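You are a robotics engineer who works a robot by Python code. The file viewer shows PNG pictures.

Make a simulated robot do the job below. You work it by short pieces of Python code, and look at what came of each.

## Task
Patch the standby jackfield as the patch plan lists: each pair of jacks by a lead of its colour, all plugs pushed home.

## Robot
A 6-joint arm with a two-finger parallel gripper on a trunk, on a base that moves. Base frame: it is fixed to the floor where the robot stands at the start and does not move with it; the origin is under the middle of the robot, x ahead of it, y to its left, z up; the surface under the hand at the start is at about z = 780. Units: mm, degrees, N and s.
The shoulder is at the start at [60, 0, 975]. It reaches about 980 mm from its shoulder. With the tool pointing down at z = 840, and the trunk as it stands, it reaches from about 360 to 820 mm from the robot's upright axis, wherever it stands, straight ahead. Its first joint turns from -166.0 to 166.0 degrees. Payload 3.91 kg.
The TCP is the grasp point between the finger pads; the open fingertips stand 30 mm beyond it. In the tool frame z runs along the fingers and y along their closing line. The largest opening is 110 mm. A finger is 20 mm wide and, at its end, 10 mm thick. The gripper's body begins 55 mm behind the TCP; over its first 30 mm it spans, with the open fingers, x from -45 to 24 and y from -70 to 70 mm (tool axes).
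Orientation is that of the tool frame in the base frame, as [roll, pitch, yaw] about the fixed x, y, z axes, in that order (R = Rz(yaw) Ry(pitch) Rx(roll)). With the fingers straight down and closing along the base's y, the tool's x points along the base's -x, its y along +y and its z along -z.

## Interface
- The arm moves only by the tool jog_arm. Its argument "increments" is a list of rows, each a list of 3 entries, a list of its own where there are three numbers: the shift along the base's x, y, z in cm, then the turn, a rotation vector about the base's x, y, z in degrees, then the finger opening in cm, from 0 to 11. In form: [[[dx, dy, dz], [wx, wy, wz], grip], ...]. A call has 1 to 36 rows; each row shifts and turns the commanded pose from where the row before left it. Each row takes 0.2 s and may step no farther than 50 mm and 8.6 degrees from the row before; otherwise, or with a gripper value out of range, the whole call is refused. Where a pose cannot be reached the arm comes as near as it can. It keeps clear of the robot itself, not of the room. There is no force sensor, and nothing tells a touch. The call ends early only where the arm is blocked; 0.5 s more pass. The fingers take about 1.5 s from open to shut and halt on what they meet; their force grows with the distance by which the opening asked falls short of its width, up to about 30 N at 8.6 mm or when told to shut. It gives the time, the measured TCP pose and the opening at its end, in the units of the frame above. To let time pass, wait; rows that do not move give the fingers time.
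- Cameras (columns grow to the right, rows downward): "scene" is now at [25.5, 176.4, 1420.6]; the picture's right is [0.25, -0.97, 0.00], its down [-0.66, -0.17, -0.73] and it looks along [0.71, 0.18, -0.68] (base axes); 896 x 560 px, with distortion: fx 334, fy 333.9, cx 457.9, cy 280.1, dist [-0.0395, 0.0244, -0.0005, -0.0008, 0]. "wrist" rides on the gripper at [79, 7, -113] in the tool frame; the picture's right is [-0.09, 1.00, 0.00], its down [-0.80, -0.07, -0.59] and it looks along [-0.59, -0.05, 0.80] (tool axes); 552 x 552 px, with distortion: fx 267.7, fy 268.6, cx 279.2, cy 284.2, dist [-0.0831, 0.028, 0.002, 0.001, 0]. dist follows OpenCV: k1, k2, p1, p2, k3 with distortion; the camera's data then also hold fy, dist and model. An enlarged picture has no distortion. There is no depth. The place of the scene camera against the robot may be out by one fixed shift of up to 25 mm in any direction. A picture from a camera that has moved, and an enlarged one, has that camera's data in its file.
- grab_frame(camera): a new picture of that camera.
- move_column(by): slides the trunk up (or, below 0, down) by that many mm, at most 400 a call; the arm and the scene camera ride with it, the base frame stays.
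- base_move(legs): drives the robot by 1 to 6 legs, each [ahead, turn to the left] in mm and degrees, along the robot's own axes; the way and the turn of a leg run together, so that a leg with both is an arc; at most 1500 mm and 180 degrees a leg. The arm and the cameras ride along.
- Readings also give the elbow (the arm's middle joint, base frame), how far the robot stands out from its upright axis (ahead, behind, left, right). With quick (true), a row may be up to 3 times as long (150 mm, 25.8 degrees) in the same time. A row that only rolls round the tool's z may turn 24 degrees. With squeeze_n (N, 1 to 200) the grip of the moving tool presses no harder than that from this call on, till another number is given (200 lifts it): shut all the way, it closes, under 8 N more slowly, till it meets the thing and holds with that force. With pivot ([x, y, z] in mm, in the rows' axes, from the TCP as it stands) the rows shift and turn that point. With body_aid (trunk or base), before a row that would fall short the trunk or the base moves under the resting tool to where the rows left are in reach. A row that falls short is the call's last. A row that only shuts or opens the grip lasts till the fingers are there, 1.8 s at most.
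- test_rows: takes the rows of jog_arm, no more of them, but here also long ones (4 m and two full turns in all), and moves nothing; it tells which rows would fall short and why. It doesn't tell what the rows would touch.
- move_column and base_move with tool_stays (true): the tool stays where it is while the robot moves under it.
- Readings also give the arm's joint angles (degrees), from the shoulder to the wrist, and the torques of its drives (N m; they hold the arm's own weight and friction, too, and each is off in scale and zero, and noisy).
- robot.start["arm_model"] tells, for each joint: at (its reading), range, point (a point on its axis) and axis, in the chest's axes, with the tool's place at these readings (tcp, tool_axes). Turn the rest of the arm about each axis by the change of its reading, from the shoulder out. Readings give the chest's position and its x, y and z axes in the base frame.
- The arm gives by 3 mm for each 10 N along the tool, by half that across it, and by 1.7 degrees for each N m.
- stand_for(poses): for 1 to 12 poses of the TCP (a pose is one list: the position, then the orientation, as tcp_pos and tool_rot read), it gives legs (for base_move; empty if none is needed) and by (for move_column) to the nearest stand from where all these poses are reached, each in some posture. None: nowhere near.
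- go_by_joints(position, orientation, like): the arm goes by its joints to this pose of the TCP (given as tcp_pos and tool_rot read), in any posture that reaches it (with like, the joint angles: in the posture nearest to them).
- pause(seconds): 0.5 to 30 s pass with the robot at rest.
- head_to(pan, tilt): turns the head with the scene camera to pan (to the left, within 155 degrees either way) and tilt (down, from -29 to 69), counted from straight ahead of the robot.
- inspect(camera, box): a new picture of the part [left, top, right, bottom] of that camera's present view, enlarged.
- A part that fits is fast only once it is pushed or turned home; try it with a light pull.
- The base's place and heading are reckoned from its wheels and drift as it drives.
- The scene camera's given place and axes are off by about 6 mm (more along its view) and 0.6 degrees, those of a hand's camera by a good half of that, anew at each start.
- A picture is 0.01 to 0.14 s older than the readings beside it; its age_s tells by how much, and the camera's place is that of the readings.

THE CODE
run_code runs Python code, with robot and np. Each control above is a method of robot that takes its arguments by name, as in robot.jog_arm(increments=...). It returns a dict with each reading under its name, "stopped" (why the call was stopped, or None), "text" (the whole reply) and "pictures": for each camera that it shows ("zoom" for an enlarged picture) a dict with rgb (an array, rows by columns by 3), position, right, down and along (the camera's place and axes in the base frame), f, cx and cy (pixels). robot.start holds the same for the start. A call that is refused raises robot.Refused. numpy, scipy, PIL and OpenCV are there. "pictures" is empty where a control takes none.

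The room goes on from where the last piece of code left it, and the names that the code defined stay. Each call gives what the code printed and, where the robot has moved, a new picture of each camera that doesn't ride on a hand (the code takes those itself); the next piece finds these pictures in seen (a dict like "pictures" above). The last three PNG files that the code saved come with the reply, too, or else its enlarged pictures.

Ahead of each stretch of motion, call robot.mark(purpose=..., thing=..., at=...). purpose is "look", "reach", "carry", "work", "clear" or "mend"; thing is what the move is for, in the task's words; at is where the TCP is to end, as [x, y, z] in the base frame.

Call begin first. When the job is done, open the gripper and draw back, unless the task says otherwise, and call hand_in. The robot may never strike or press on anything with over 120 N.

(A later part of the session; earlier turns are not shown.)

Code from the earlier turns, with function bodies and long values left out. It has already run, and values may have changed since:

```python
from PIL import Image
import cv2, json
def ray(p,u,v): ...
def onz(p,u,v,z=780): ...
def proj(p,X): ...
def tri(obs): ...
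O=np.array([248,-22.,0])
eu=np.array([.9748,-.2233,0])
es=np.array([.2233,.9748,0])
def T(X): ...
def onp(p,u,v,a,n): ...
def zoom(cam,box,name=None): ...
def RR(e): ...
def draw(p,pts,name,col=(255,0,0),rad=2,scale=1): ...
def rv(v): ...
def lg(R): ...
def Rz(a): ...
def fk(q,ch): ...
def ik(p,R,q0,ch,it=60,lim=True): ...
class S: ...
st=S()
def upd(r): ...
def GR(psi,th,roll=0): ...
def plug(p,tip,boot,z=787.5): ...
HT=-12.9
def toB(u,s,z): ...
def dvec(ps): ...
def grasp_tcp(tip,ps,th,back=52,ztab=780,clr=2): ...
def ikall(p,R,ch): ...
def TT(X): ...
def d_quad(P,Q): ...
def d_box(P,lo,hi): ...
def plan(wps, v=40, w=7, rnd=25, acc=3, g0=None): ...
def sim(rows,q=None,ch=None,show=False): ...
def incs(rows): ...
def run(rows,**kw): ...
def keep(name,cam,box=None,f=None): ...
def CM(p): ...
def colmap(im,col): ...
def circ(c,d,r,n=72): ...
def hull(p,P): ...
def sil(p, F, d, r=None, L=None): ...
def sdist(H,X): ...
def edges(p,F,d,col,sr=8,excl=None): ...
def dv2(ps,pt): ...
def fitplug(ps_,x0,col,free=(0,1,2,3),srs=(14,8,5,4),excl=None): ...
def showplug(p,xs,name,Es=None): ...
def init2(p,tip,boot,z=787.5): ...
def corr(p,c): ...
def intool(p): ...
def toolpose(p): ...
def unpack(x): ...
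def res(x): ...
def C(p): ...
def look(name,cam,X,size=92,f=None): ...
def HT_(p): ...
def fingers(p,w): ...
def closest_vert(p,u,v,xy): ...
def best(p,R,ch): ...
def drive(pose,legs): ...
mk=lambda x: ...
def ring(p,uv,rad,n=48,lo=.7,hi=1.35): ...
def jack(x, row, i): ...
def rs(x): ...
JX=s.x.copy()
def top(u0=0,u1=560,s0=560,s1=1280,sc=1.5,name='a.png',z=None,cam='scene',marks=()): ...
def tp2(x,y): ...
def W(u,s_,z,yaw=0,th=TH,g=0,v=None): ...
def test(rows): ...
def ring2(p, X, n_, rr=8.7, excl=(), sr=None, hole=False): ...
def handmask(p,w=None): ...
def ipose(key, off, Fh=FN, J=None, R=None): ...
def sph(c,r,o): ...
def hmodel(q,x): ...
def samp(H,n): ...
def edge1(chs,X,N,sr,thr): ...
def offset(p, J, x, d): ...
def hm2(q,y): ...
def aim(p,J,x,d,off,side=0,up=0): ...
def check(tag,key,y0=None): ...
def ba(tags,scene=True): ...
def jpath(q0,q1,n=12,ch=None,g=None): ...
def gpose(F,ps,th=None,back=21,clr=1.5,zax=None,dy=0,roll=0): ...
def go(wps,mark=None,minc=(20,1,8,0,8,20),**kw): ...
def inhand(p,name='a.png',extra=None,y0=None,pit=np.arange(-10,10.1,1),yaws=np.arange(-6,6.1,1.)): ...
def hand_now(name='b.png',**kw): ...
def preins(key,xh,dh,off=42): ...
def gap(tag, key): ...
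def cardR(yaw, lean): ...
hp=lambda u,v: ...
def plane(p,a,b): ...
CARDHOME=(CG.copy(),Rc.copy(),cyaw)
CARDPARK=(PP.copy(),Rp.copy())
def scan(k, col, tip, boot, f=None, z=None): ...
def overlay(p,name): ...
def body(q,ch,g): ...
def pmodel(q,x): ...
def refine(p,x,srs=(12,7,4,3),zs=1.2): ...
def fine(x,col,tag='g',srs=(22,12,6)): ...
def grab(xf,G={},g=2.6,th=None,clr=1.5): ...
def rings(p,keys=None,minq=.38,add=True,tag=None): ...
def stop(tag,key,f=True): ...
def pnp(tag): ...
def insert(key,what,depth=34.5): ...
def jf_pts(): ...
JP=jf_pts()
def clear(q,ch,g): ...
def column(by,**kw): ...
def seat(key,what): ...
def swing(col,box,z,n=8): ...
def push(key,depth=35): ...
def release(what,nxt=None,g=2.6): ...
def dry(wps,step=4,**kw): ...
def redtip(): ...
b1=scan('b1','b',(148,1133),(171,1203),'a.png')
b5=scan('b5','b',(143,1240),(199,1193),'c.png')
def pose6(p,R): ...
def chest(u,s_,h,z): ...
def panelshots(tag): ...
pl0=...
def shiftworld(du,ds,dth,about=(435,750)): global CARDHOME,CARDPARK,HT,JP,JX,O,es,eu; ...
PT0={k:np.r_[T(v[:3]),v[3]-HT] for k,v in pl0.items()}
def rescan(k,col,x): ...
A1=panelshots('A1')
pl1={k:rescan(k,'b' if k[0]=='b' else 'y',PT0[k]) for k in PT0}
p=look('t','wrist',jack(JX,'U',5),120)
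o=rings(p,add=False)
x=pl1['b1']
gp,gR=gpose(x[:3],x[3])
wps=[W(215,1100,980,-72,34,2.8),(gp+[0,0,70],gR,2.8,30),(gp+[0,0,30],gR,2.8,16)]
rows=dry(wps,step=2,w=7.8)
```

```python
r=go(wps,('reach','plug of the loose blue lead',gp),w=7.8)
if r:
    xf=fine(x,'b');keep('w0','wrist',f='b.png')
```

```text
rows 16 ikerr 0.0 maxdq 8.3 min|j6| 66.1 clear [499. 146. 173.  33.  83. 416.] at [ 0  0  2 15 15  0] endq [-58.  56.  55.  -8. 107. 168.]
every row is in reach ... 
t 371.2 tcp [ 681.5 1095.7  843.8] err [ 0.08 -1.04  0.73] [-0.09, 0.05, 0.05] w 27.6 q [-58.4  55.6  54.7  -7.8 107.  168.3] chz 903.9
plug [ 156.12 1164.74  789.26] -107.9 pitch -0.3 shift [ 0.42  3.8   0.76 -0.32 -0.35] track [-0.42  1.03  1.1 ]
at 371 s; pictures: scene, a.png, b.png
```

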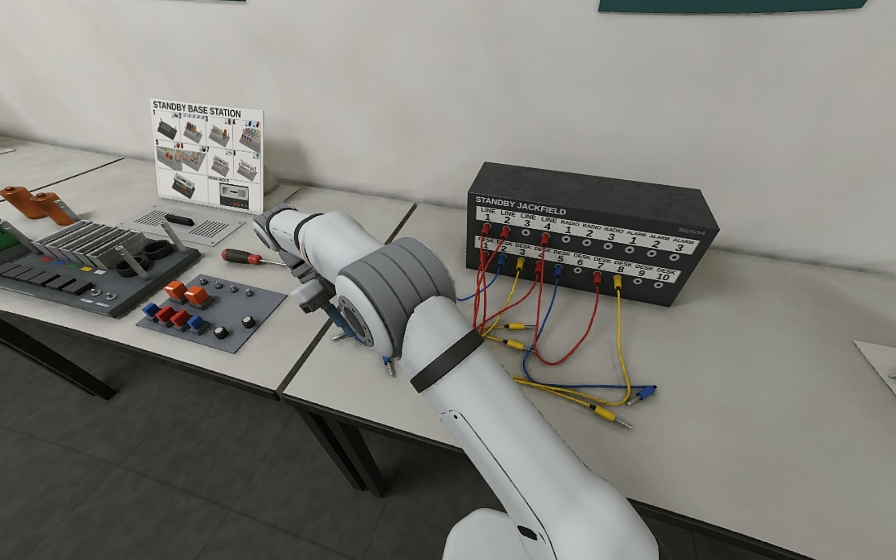

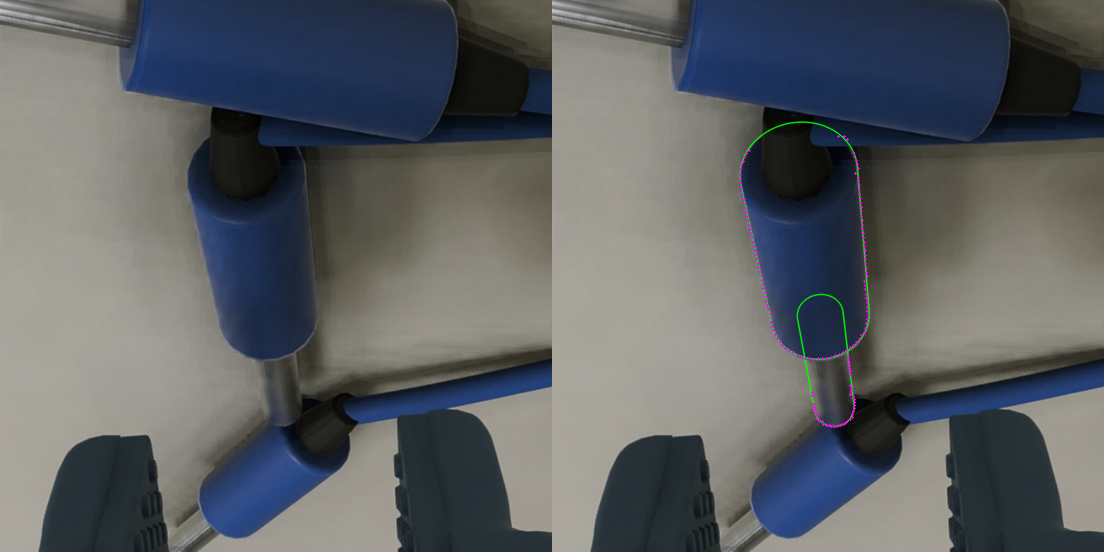

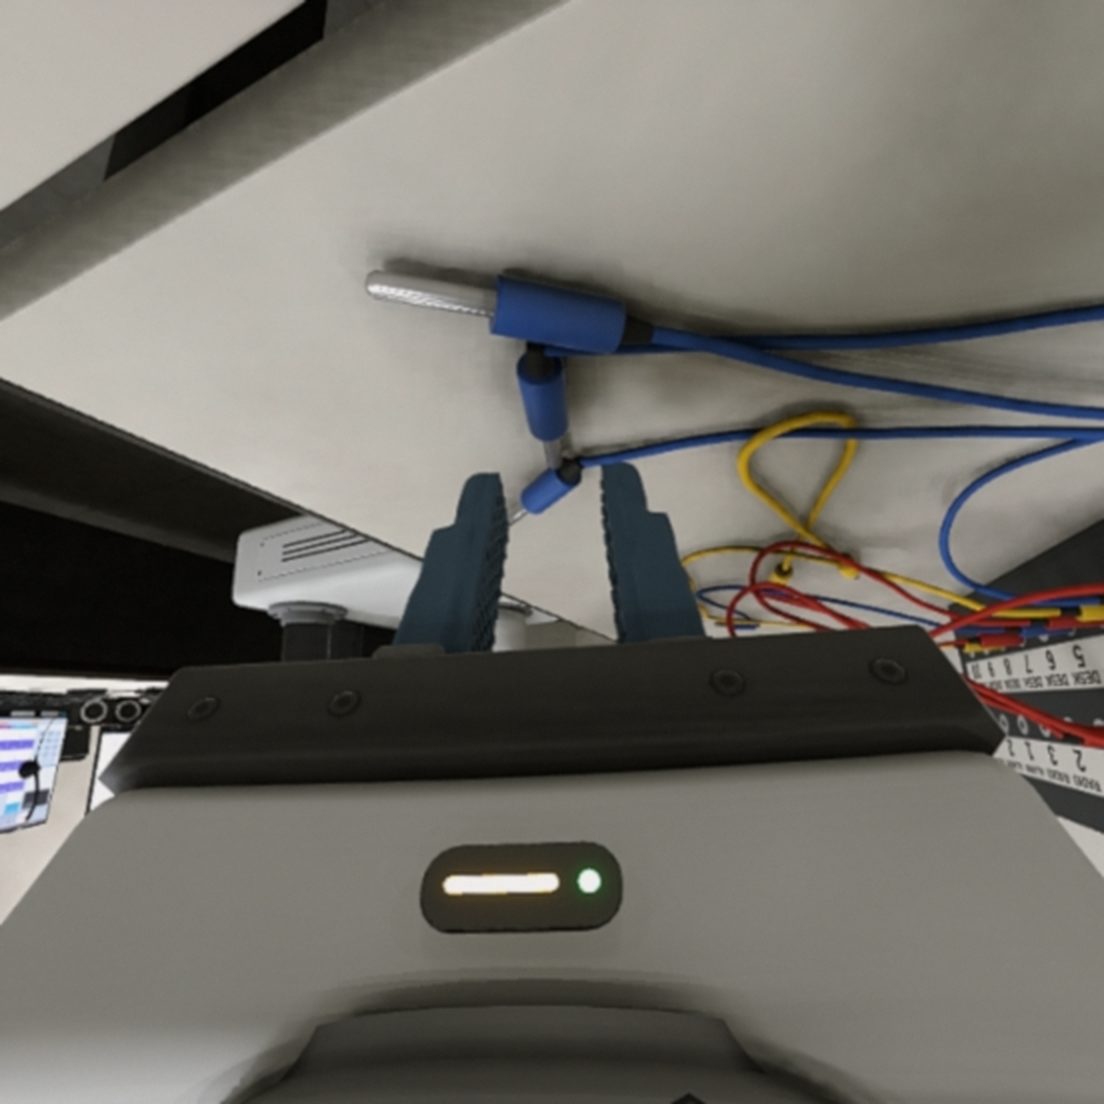

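```python
xh,dh=grab(xf)
wps=[(st.cp+[0,0,40],st.cR,0,20),W(235,1180,970,-80,38,v=32),W(320,1150,1110,-25,40,v=32)]
w2=[W(325,1125,1250,15,48),W(300,1080,1370,35,58)]
rows=dry(wps+w2,step=2)
```

```text
t 373.0 tcp [ 683.5 1099.1  812.4] err [ 1.1  -0.32 -0.03] [-0.08, -0.13, -0.01] w 12.6 q [-58.3  58.   55.   -7.4 104.5 169. ] chz 903.9
hand [-0.66  0.06  0.74  0.43  0.3 ]
rows 28 ikerr 0.0 maxdq 8.8 min|j6| 56.5 clear [498. 168. 228.  13.  63. 351.] at [27 15  7  0  0 22] endq [-41.   9.  57.  -8.  57.   9.]
0 [ 167. 1194.  823.] [-58.  57.  54.  -8. 105. 168.] 0.0
2 [ 174. 1192.  861.] [-58.  56.  52. -10. 109. 165.] 0.0
4 [ 199. 1187.  908.] [-58.  54.  48. -17. 113. 153.] 0.0
6 [ 226. 1182.  954.] [-58.  53.  44. -24. 114. 139.] 0.0
8 [ 247. 1176.  989.] [-57.  50.  43. -30. 112. 127.] 0.0
10 [ 264. 1170. 1018.] [-57.  46.  46. -34. 107. 116.] 0.0
12 [ 281. 1164. 1046.] [-57.  42.  49. -37. 101. 106.] 0.0
14 [ 298. 1158. 1074.] [-56.  38.  52. -39.  94.  95.] 0.0
16 [ 315. 1152. 1103.] [-54.  34.  54. -40.  87.  85.] 0.0
18 [ 321. 1144. 1144.] [-53.  29.  58. -40.  79.  73.] 0.0
20 [ 323. 1136. 1192.] [-52.  23.  61. -37.  71.  60.] 0.0
22 [ 324. 1126. 1241.] [-49.  18.  61. -31.  64.  44.] 0.0
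24 [ 313. 1104. 1307.] [-46.  12.  61. -21.  58.  26.] 0.0
26 [ 302. 1084. 1361.] [-42.   9.  58. -11.  56.  12.] 0.0
at 373 s; pictures: scene, b.png
```

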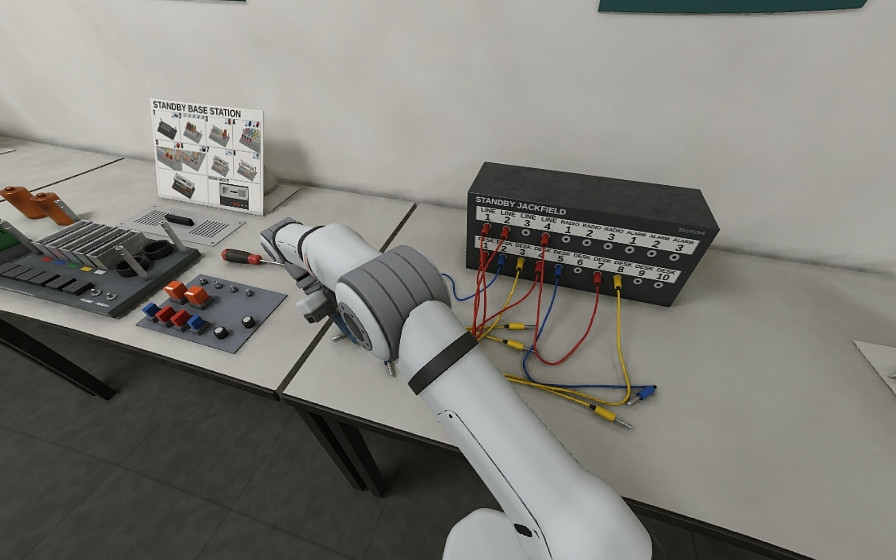

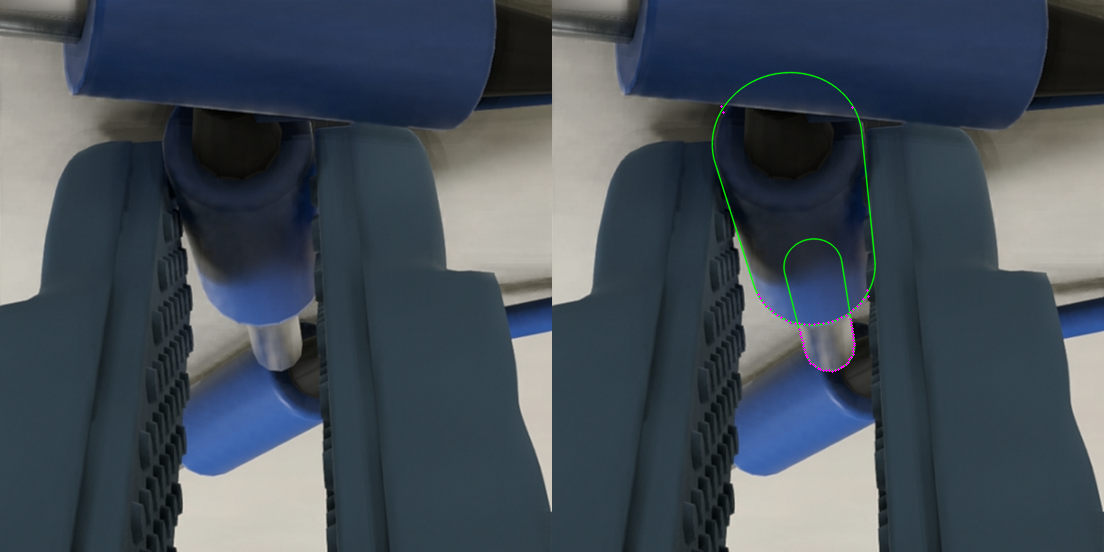

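```python
wps=[(st.cp+[0,0,36]-es*4,st.cR,0,18),W(210,1155,960,-84,32,v=30),W(285,1100,1110,-25,38,v=30)]
r=go(wps,('carry','blue lead to DESK 9',ipose(('L',9),-29.5)[0]))
keep('w0','wrist',f='b.png');keep('s0','scene',[290,130,610,430],f='a.png');
```

```text
rows 20 ikerr 0.0 maxdq 5.4 min|j6| 81.0 clear [513. 168. 216.  13.  63. 392.] at [19 17  8  0  0 19] endq [-53.  23.  71. -38.  81.  85.]
every row is in reach ... 
t 377.4 tcp [ 775.3  981.  1110.7] err [-0.7   0.29  0.7 ] [-0.06, 0.05, 0.04] w 12.5 q [-53.4  22.6  71.  -37.9  81.3  84.6] chz 903.9
at 378 s; pictures: scene, b.png, a.png
```

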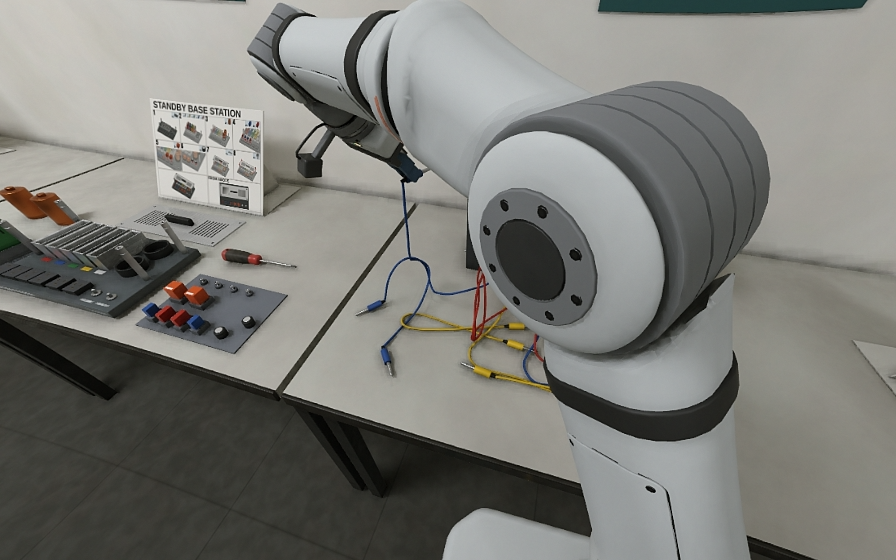

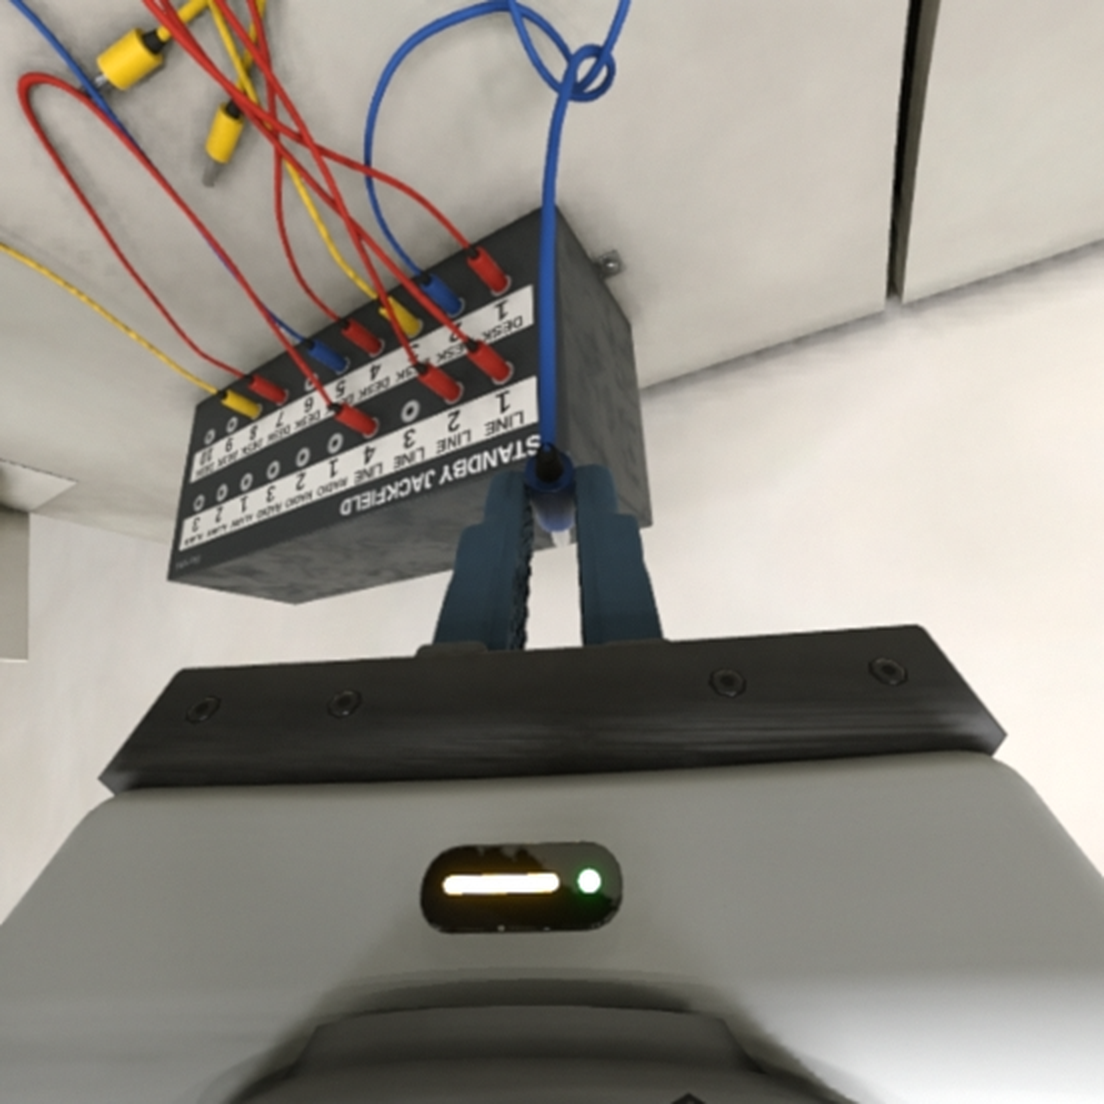

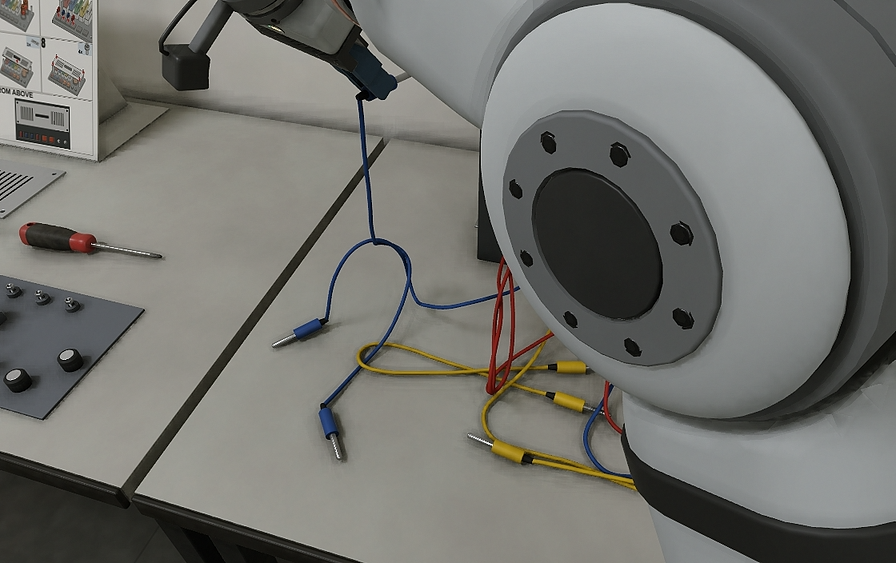

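```python
wps=[W(285,1120,1270,15,46,v=28)]
r=go(wps,None)
keep('w0','wrist',f='b.png');keep('s0','scene',[250,100,650,430],f='a.png');
```

```text
rows 10 ikerr 0.0 maxdq 5.9 min|j6| 68.4 clear [506. 173. 252. 308. 163. 390.] at [9 0 0 0 0 9] endq [-51.  15.  61. -29.  68.  40.]
every row is in reach ... 
t 380.2 tcp [ 781.   999.8 1270.8] err [ 0.36 -0.36  0.8 ] [0.14, 0.0, -0.16] w 12.5 q [-51.3  14.6  60.3 -28.6  68.6  40.2] chz 903.9
at 381 s; pictures: scene, b.png, a.png
```

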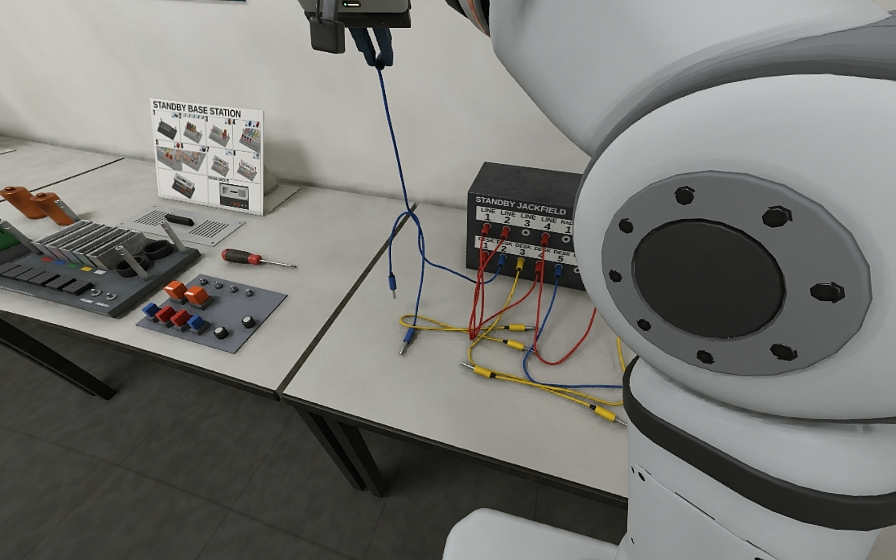

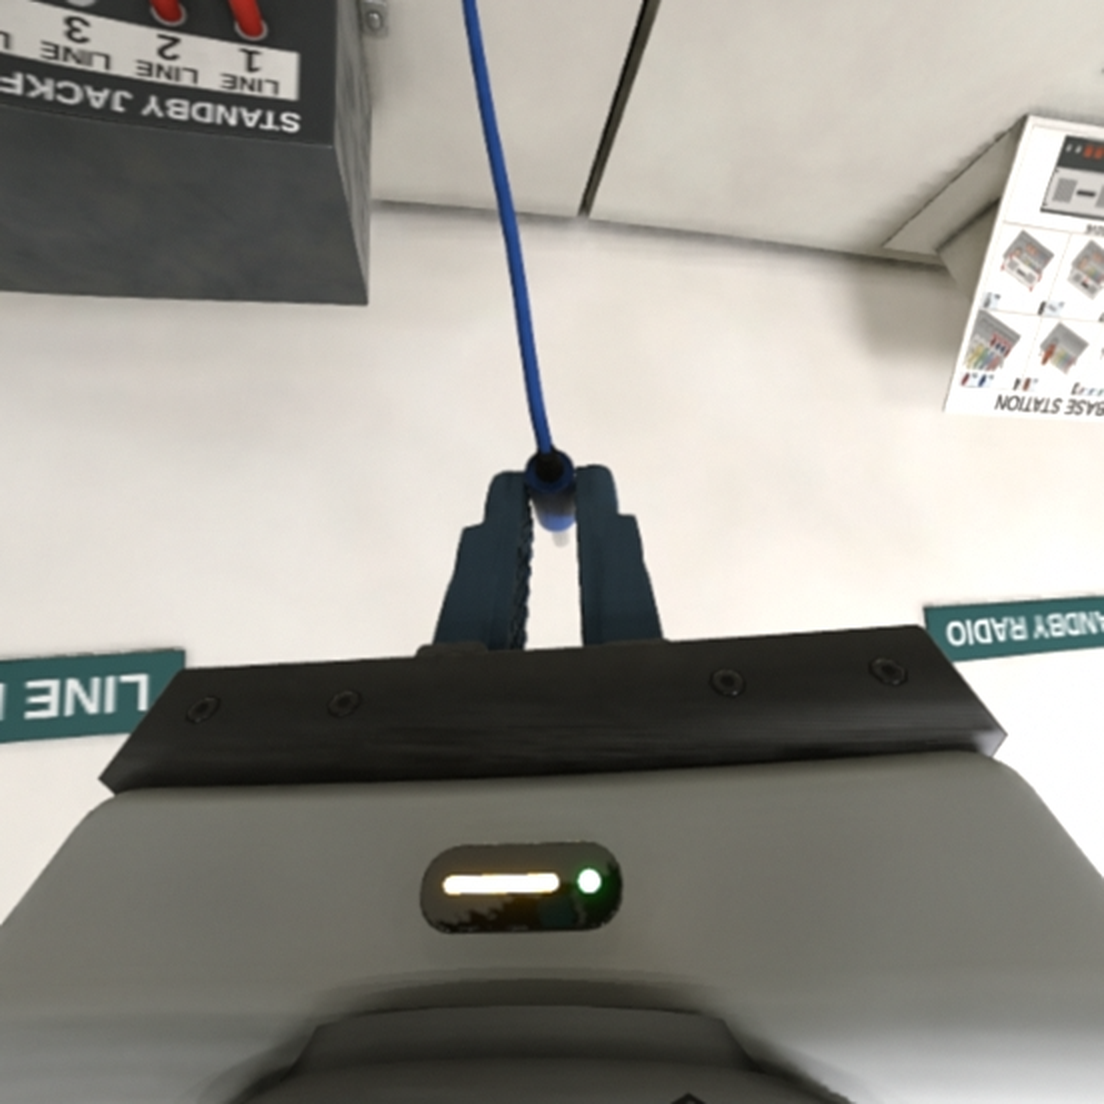

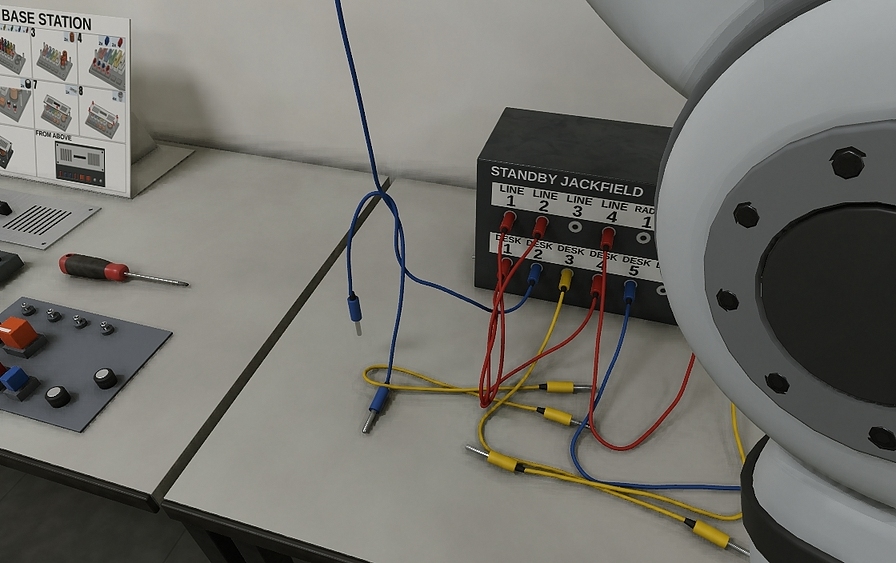

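```python
wps=[W(265,1120,1410,38,60,v=26)]
r=go(wps,None)
keep('s0','scene',[250,100,650,430],f='a.png');
```

```text
rows 8 ikerr 0.0 maxdq 4.8 min|j6| 62.5 clear [502. 299. 356. 471. 169. 391.] at [5 0 0 0 0 0] endq [-47.  13.  46. -11.  63.  11.]
t 385.3 tcp [ 761.9 1002.8 1410.4] err [ 0.72 -2.    0.4 ] [0.01, 0.22, -0.03] w 12.5 q [-47.2  12.7  45.2 -10.9  63.2  10.8] chz 903.9
at 385 s; pictures: scene, a.png
```

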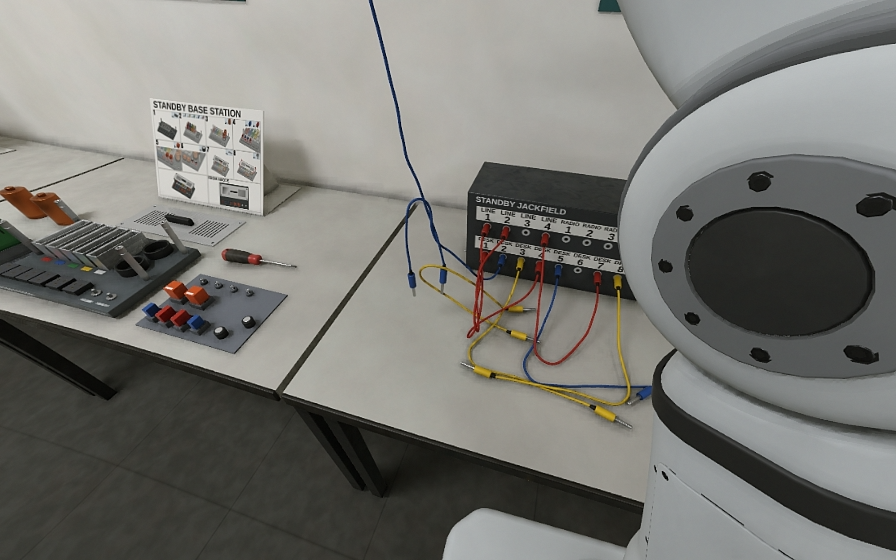

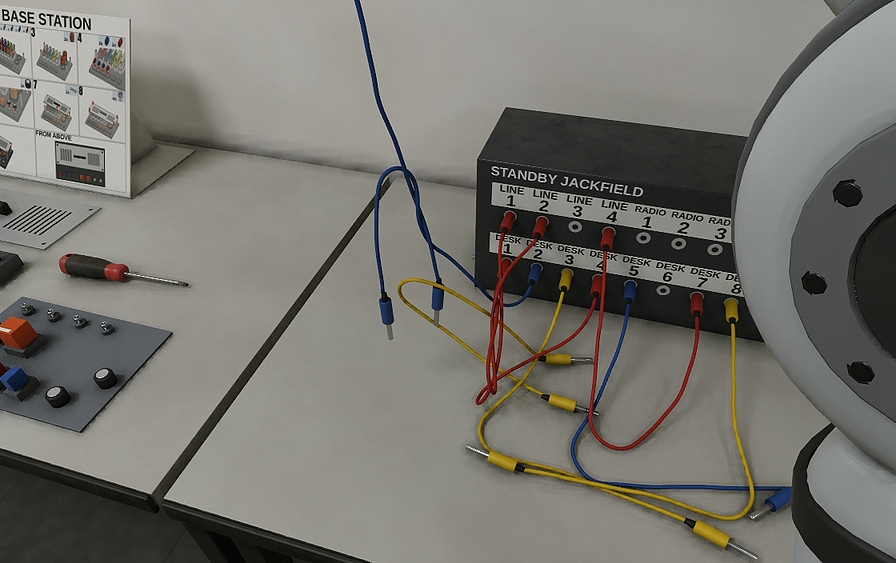

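```python
keep('s1','scene',[370,185,540,292],f='a.png');keep('s2','scene',[400,250,570,357],f='b.png');
```

```text
at 388 s; pictures: a.png, b.png
```

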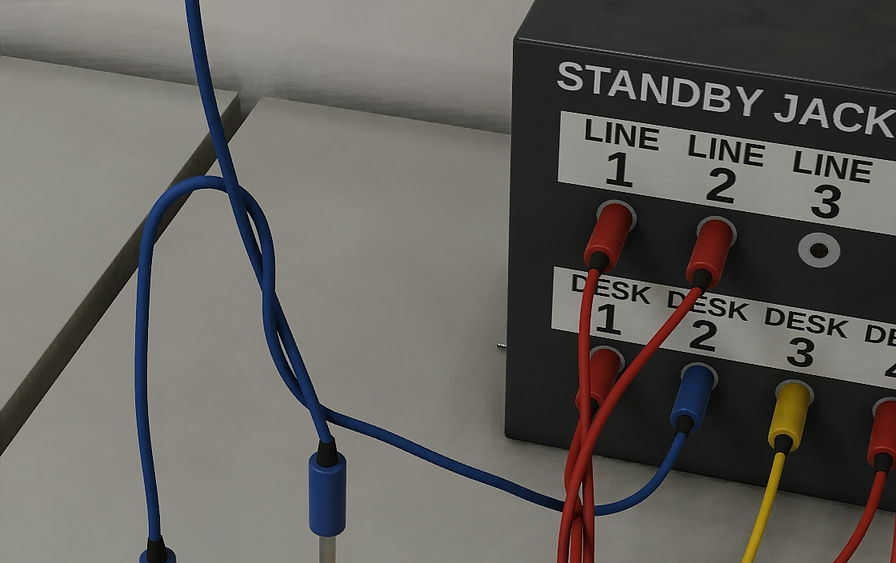

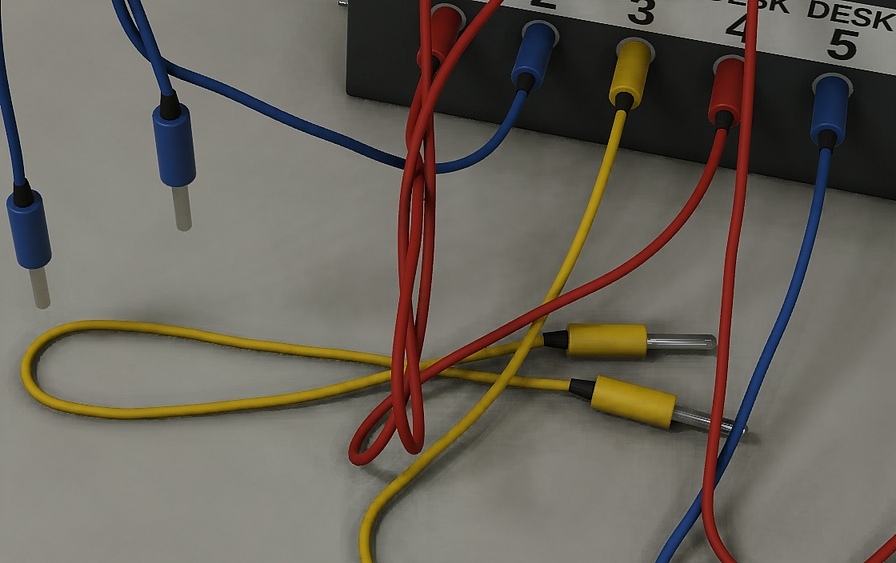

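```python
ims=[]
for i in range(6):
    r_=robot.grab_frame(camera='scene');ims.append(cv2.resize(r_['pictures']['scene']['rgb'][120:380,340:560],None,fx=2,fy=2,interpolation=cv2.INTER_CUBIC))
Image.fromarray(np.vstack([np.hstack(ims[i*3:i*3+3]) for i in range(2)])).save('a.png')
rows=dry([W(225,1100,1535,46,76,v=26)],step=2)
```

```text
rows 7 ikerr 0.0 maxdq 4.4 min|j6| 61.2 clear [502. 437. 465. 616. 168. 412.] at [2 0 0 0 6 0] endq [-46.  15.  26.  -3.  63.   2.]
0 [ 262. 1119. 1420.] [-47.  12.  45. -11.  62.  10.] 0.0
2 [ 248. 1112. 1462.] [-47.  12.  40.  -8.  61.   7.] 0.0
4 [ 234. 1104. 1508.] [-47.  13.  33.  -5.  62.   4.] 0.0
6 [ 225. 1100. 1535.] [-46.  15.  26.  -3.  63.   2.] 0.0
at 389 s; pictures: a.png
```

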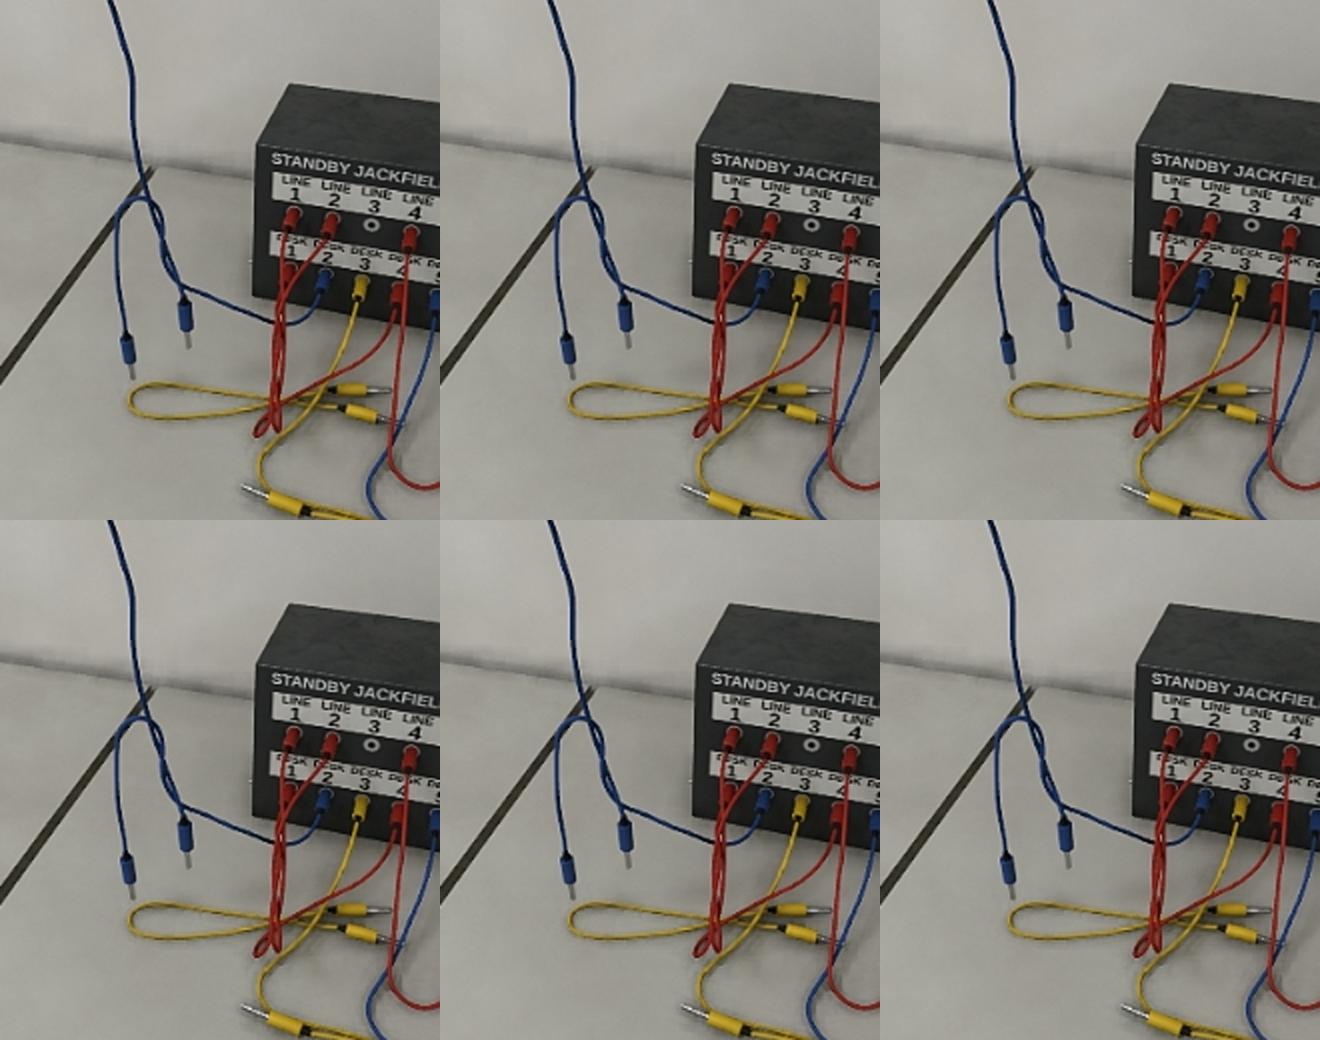

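```python
r=go([W(190,1105,1535,50,74,v=28)],None)
ims=[]
for i in range(6):
    r_=robot.grab_frame(camera='scene');ims.append(cv2.resize(r_['pictures']['scene']['rgb'][120:400,320:560],None,fx=2,fy=2,interpolation=cv2.INTER_CUBIC))
Image.fromarray(np.vstack([np.hstack(ims[i*3:i*3+3]) for i in range(2)])).save('a.png')
```

```text
rows 7 ikerr 0.0 maxdq 4.1 min|j6| 62.3 clear [501. 437. 466. 616. 170. 415.] at [3 0 0 0 0 0] endq [-49.  13.  28.  -1.  65.   1.]
t 390.8 tcp [ 684.2 1006.4 1534.8] err [-0.54 -1.19 -0.2 ] [-0.07, 0.19, 0.19] w 12.5 q [-49.   12.8  27.4  -0.9  66.    0.7] chz 903.9
at 392 s; pictures: scene, a.png
```

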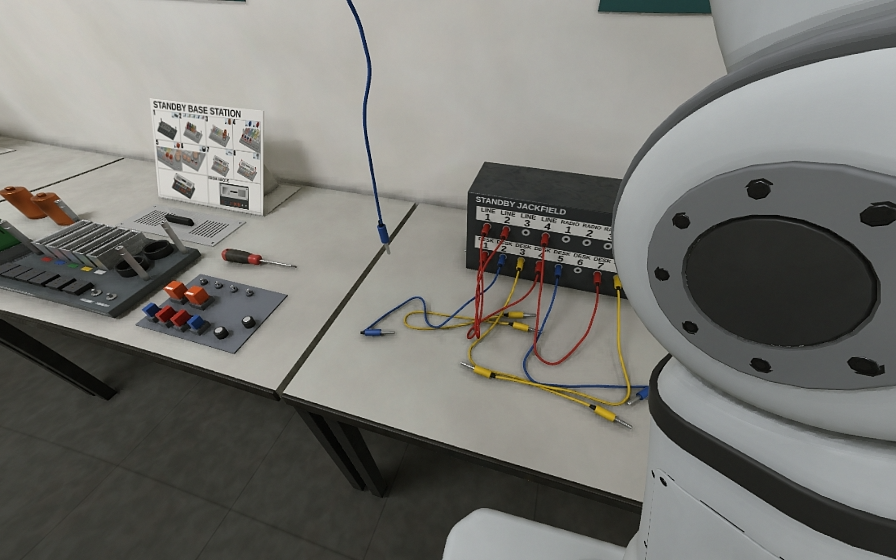

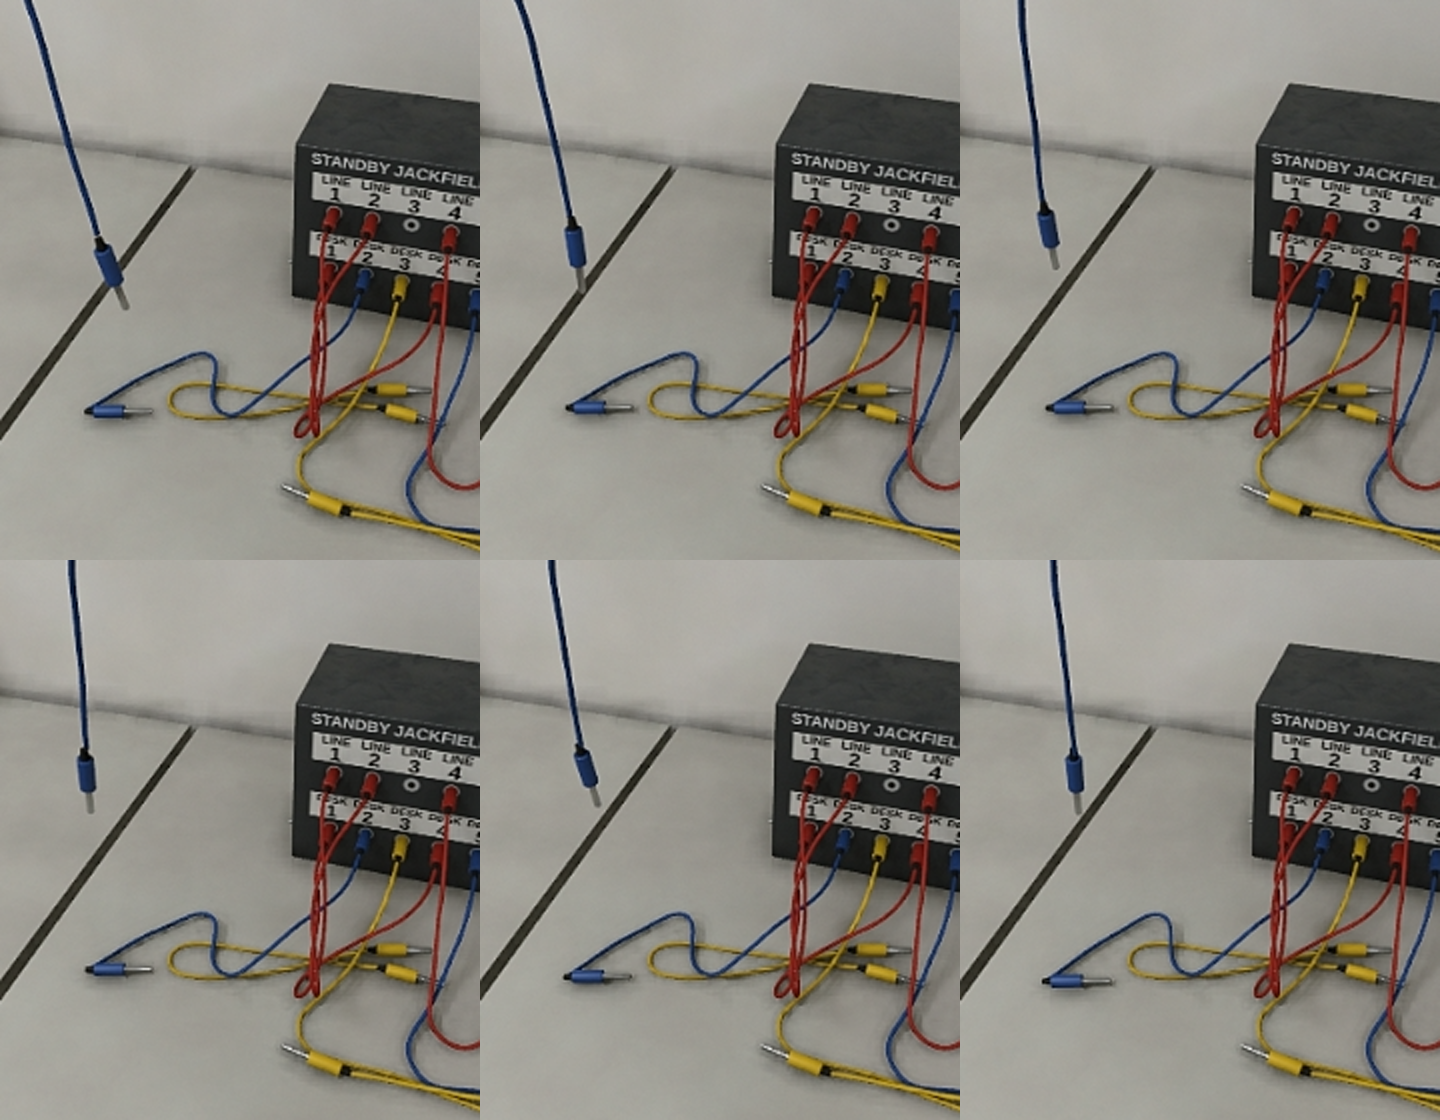

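```python
top(-20,460,420,1280,sc=1.5,name='a.png')
xh,dh=hand_now()
f_=C(keep('t','scene',[300,150,500,275],f='c.png'));m=colmap(f_['rgb'],'b')>.13;v,u=np.nonzero(m);k=v>v.max()-5
boot=st.p+st.R@(xh[:3]-dh*43);print(T(boot),closest_vert(f_,u[k].mean(),v[k].mean(),boot[:2]))
wps=[W(215,830,1470,18,52),W(150,520,1400,-12,28,v=30),W(120,440,1375,-18,20,v=18)]
rows=dry(wps,step=2);test(rows)
```

```text
hand [-0.45  0.16  0.78  0.84 -0.54]
[ 192.   1107.14 1509.01] [666.69 824.52 986.29]
rows 25 ikerr 0.0 maxdq 6.2 min|j6| 65.4 clear [396. 462. 486. 563. 171. 461.] at [24 19  0 24  0  7] endq [ 51.   1.  50.  11. 112. -25.]
0 [ 191. 1094. 1532.] [-48.  11.  31.  -2.  65.   1.] 0.0
2 [ 196. 1035. 1518.] [-45.   4.  40.  -4.  68.   4.] 0.0
4 [ 203.  958. 1500.] [-38.  -1.  46.  -5.  74.   6.] 0.0
6 [ 210.  882. 1482.] [-28.  -5.  49.  -5.  80.   5.] 0.0
8 [ 211.  814. 1466.] [-18.  -7.  52.  -3.  85.   3.] 0.0
10 [ 200.  757. 1454.] [-8. -9. 54.  2. 89. -0.] 0.0
12 [ 188.  700. 1441.] [  5. -10.  55.   7.  93.  -5.] 0.0
14 [ 176.  644. 1428.] [ 17. -10.  56.  10.  98. -10.] 0.0
16 [ 164.  587. 1415.] [ 28.  -8.  55.  12. 102. -14.] 0.0
18 [ 152.  531. 1402.] [ 37.  -6.  53.  12. 105. -18.] 0.0
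20 [ 141.  497. 1393.] [ 43.  -3.  52.  12. 108. -21.] 0.0
22 [ 129.  465. 1383.] [ 48.  -1.  51.  12. 110. -24.] 0.0
24 [ 120.  440. 1375.] [ 51.   1.  50.  11. 112. -25.] 0.0
every row is in reach ...
at 399 s; pictures: scene, a.png, b.png, c.png
```

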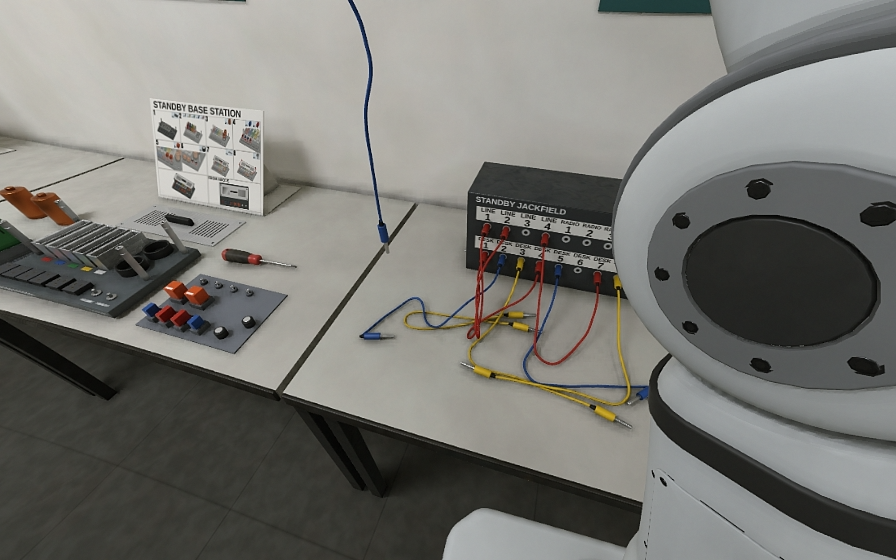

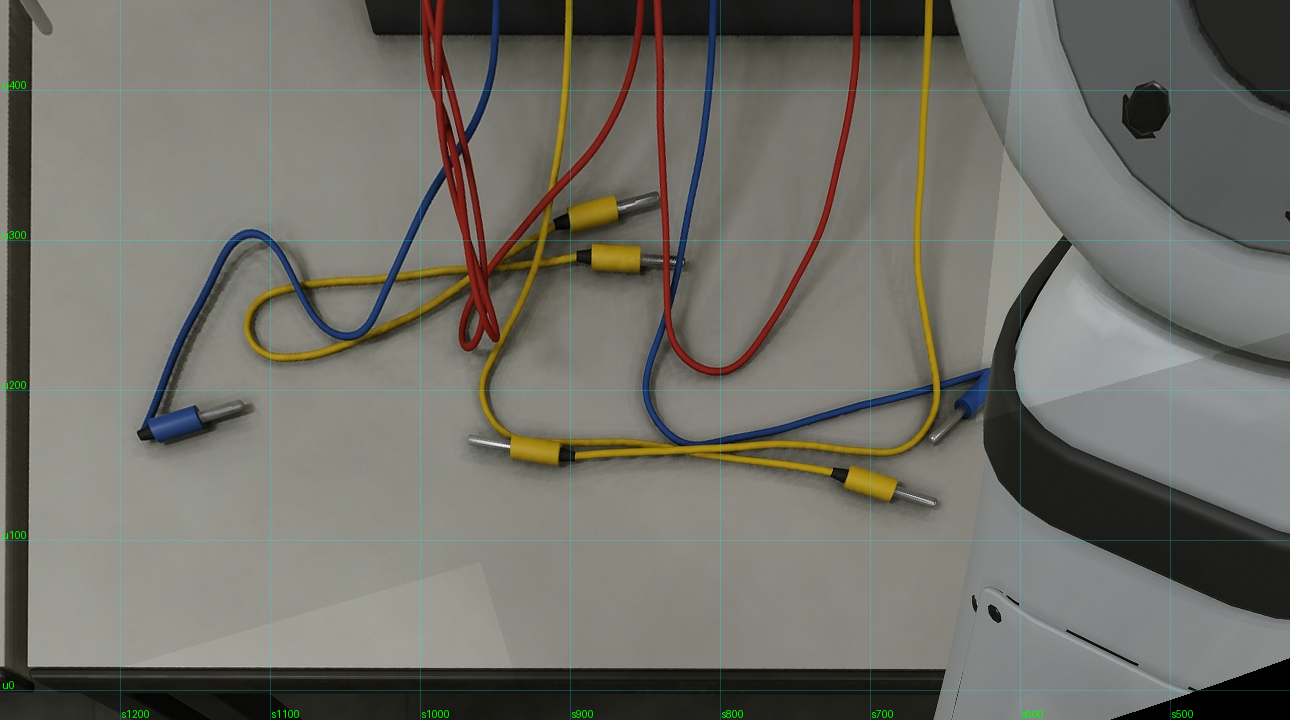

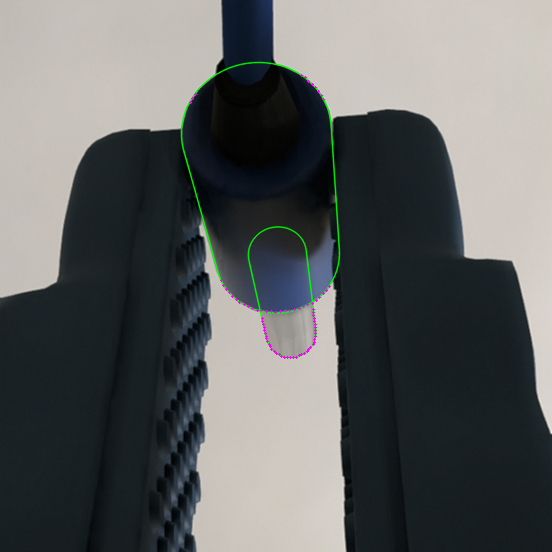

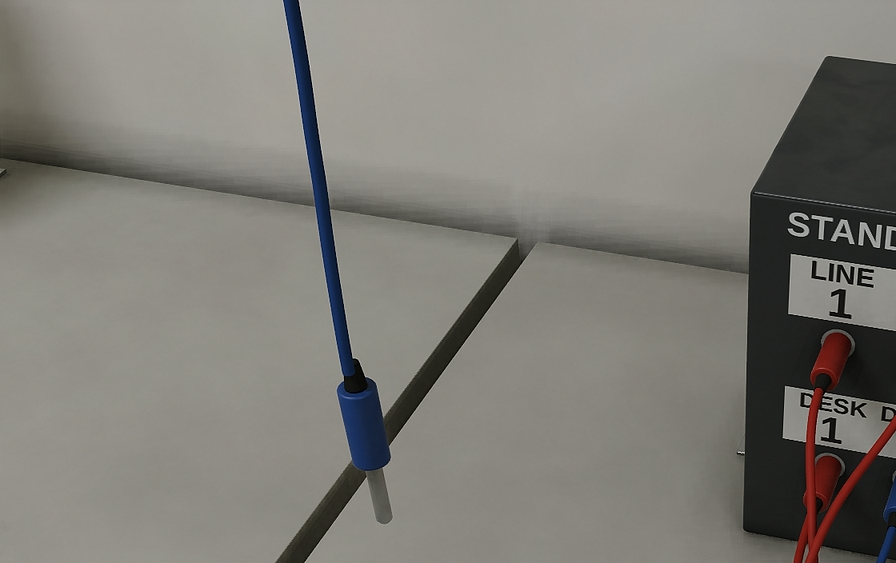

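```python
wps=[W(215,830,1490,18,56),W(150,520,1420,-14,36,v=28),W(118,440,1395,-20,30,v=14)]
r=go(wps,('carry','blue lead to DESK 9',ipose(('L',9),-29.5)[0]),acc=5)
ims=[]
for i in range(6):
    r_=robot.grab_frame(camera='scene');ims.append(r_['pictures']['scene']['rgb'][200:560,480:896])
Image.fromarray(np.vstack([np.hstack(ims[i*3:i*3+3]) for i in range(2)])).save('a.png')
```

```text
rows 29 ikerr 0.0 maxdq 6.0 min|j6| 65.3 clear [410. 479. 485. 584. 171. 460.] at [28 21  0 28  0  8] endq [ 54.  -3.  53.  16. 103. -25.]
every row is in reach ... 
t 408.0 tcp [ 461.9  376.4 1396.8] err [ 1.34 -0.96  1.8 ] [0.11, 0.17, -0.0] w 12.5 q [ 54.   -2.5  52.   15.7 104.1 -24.5] chz 903.9
at 409 s; pictures: scene, a.png
```

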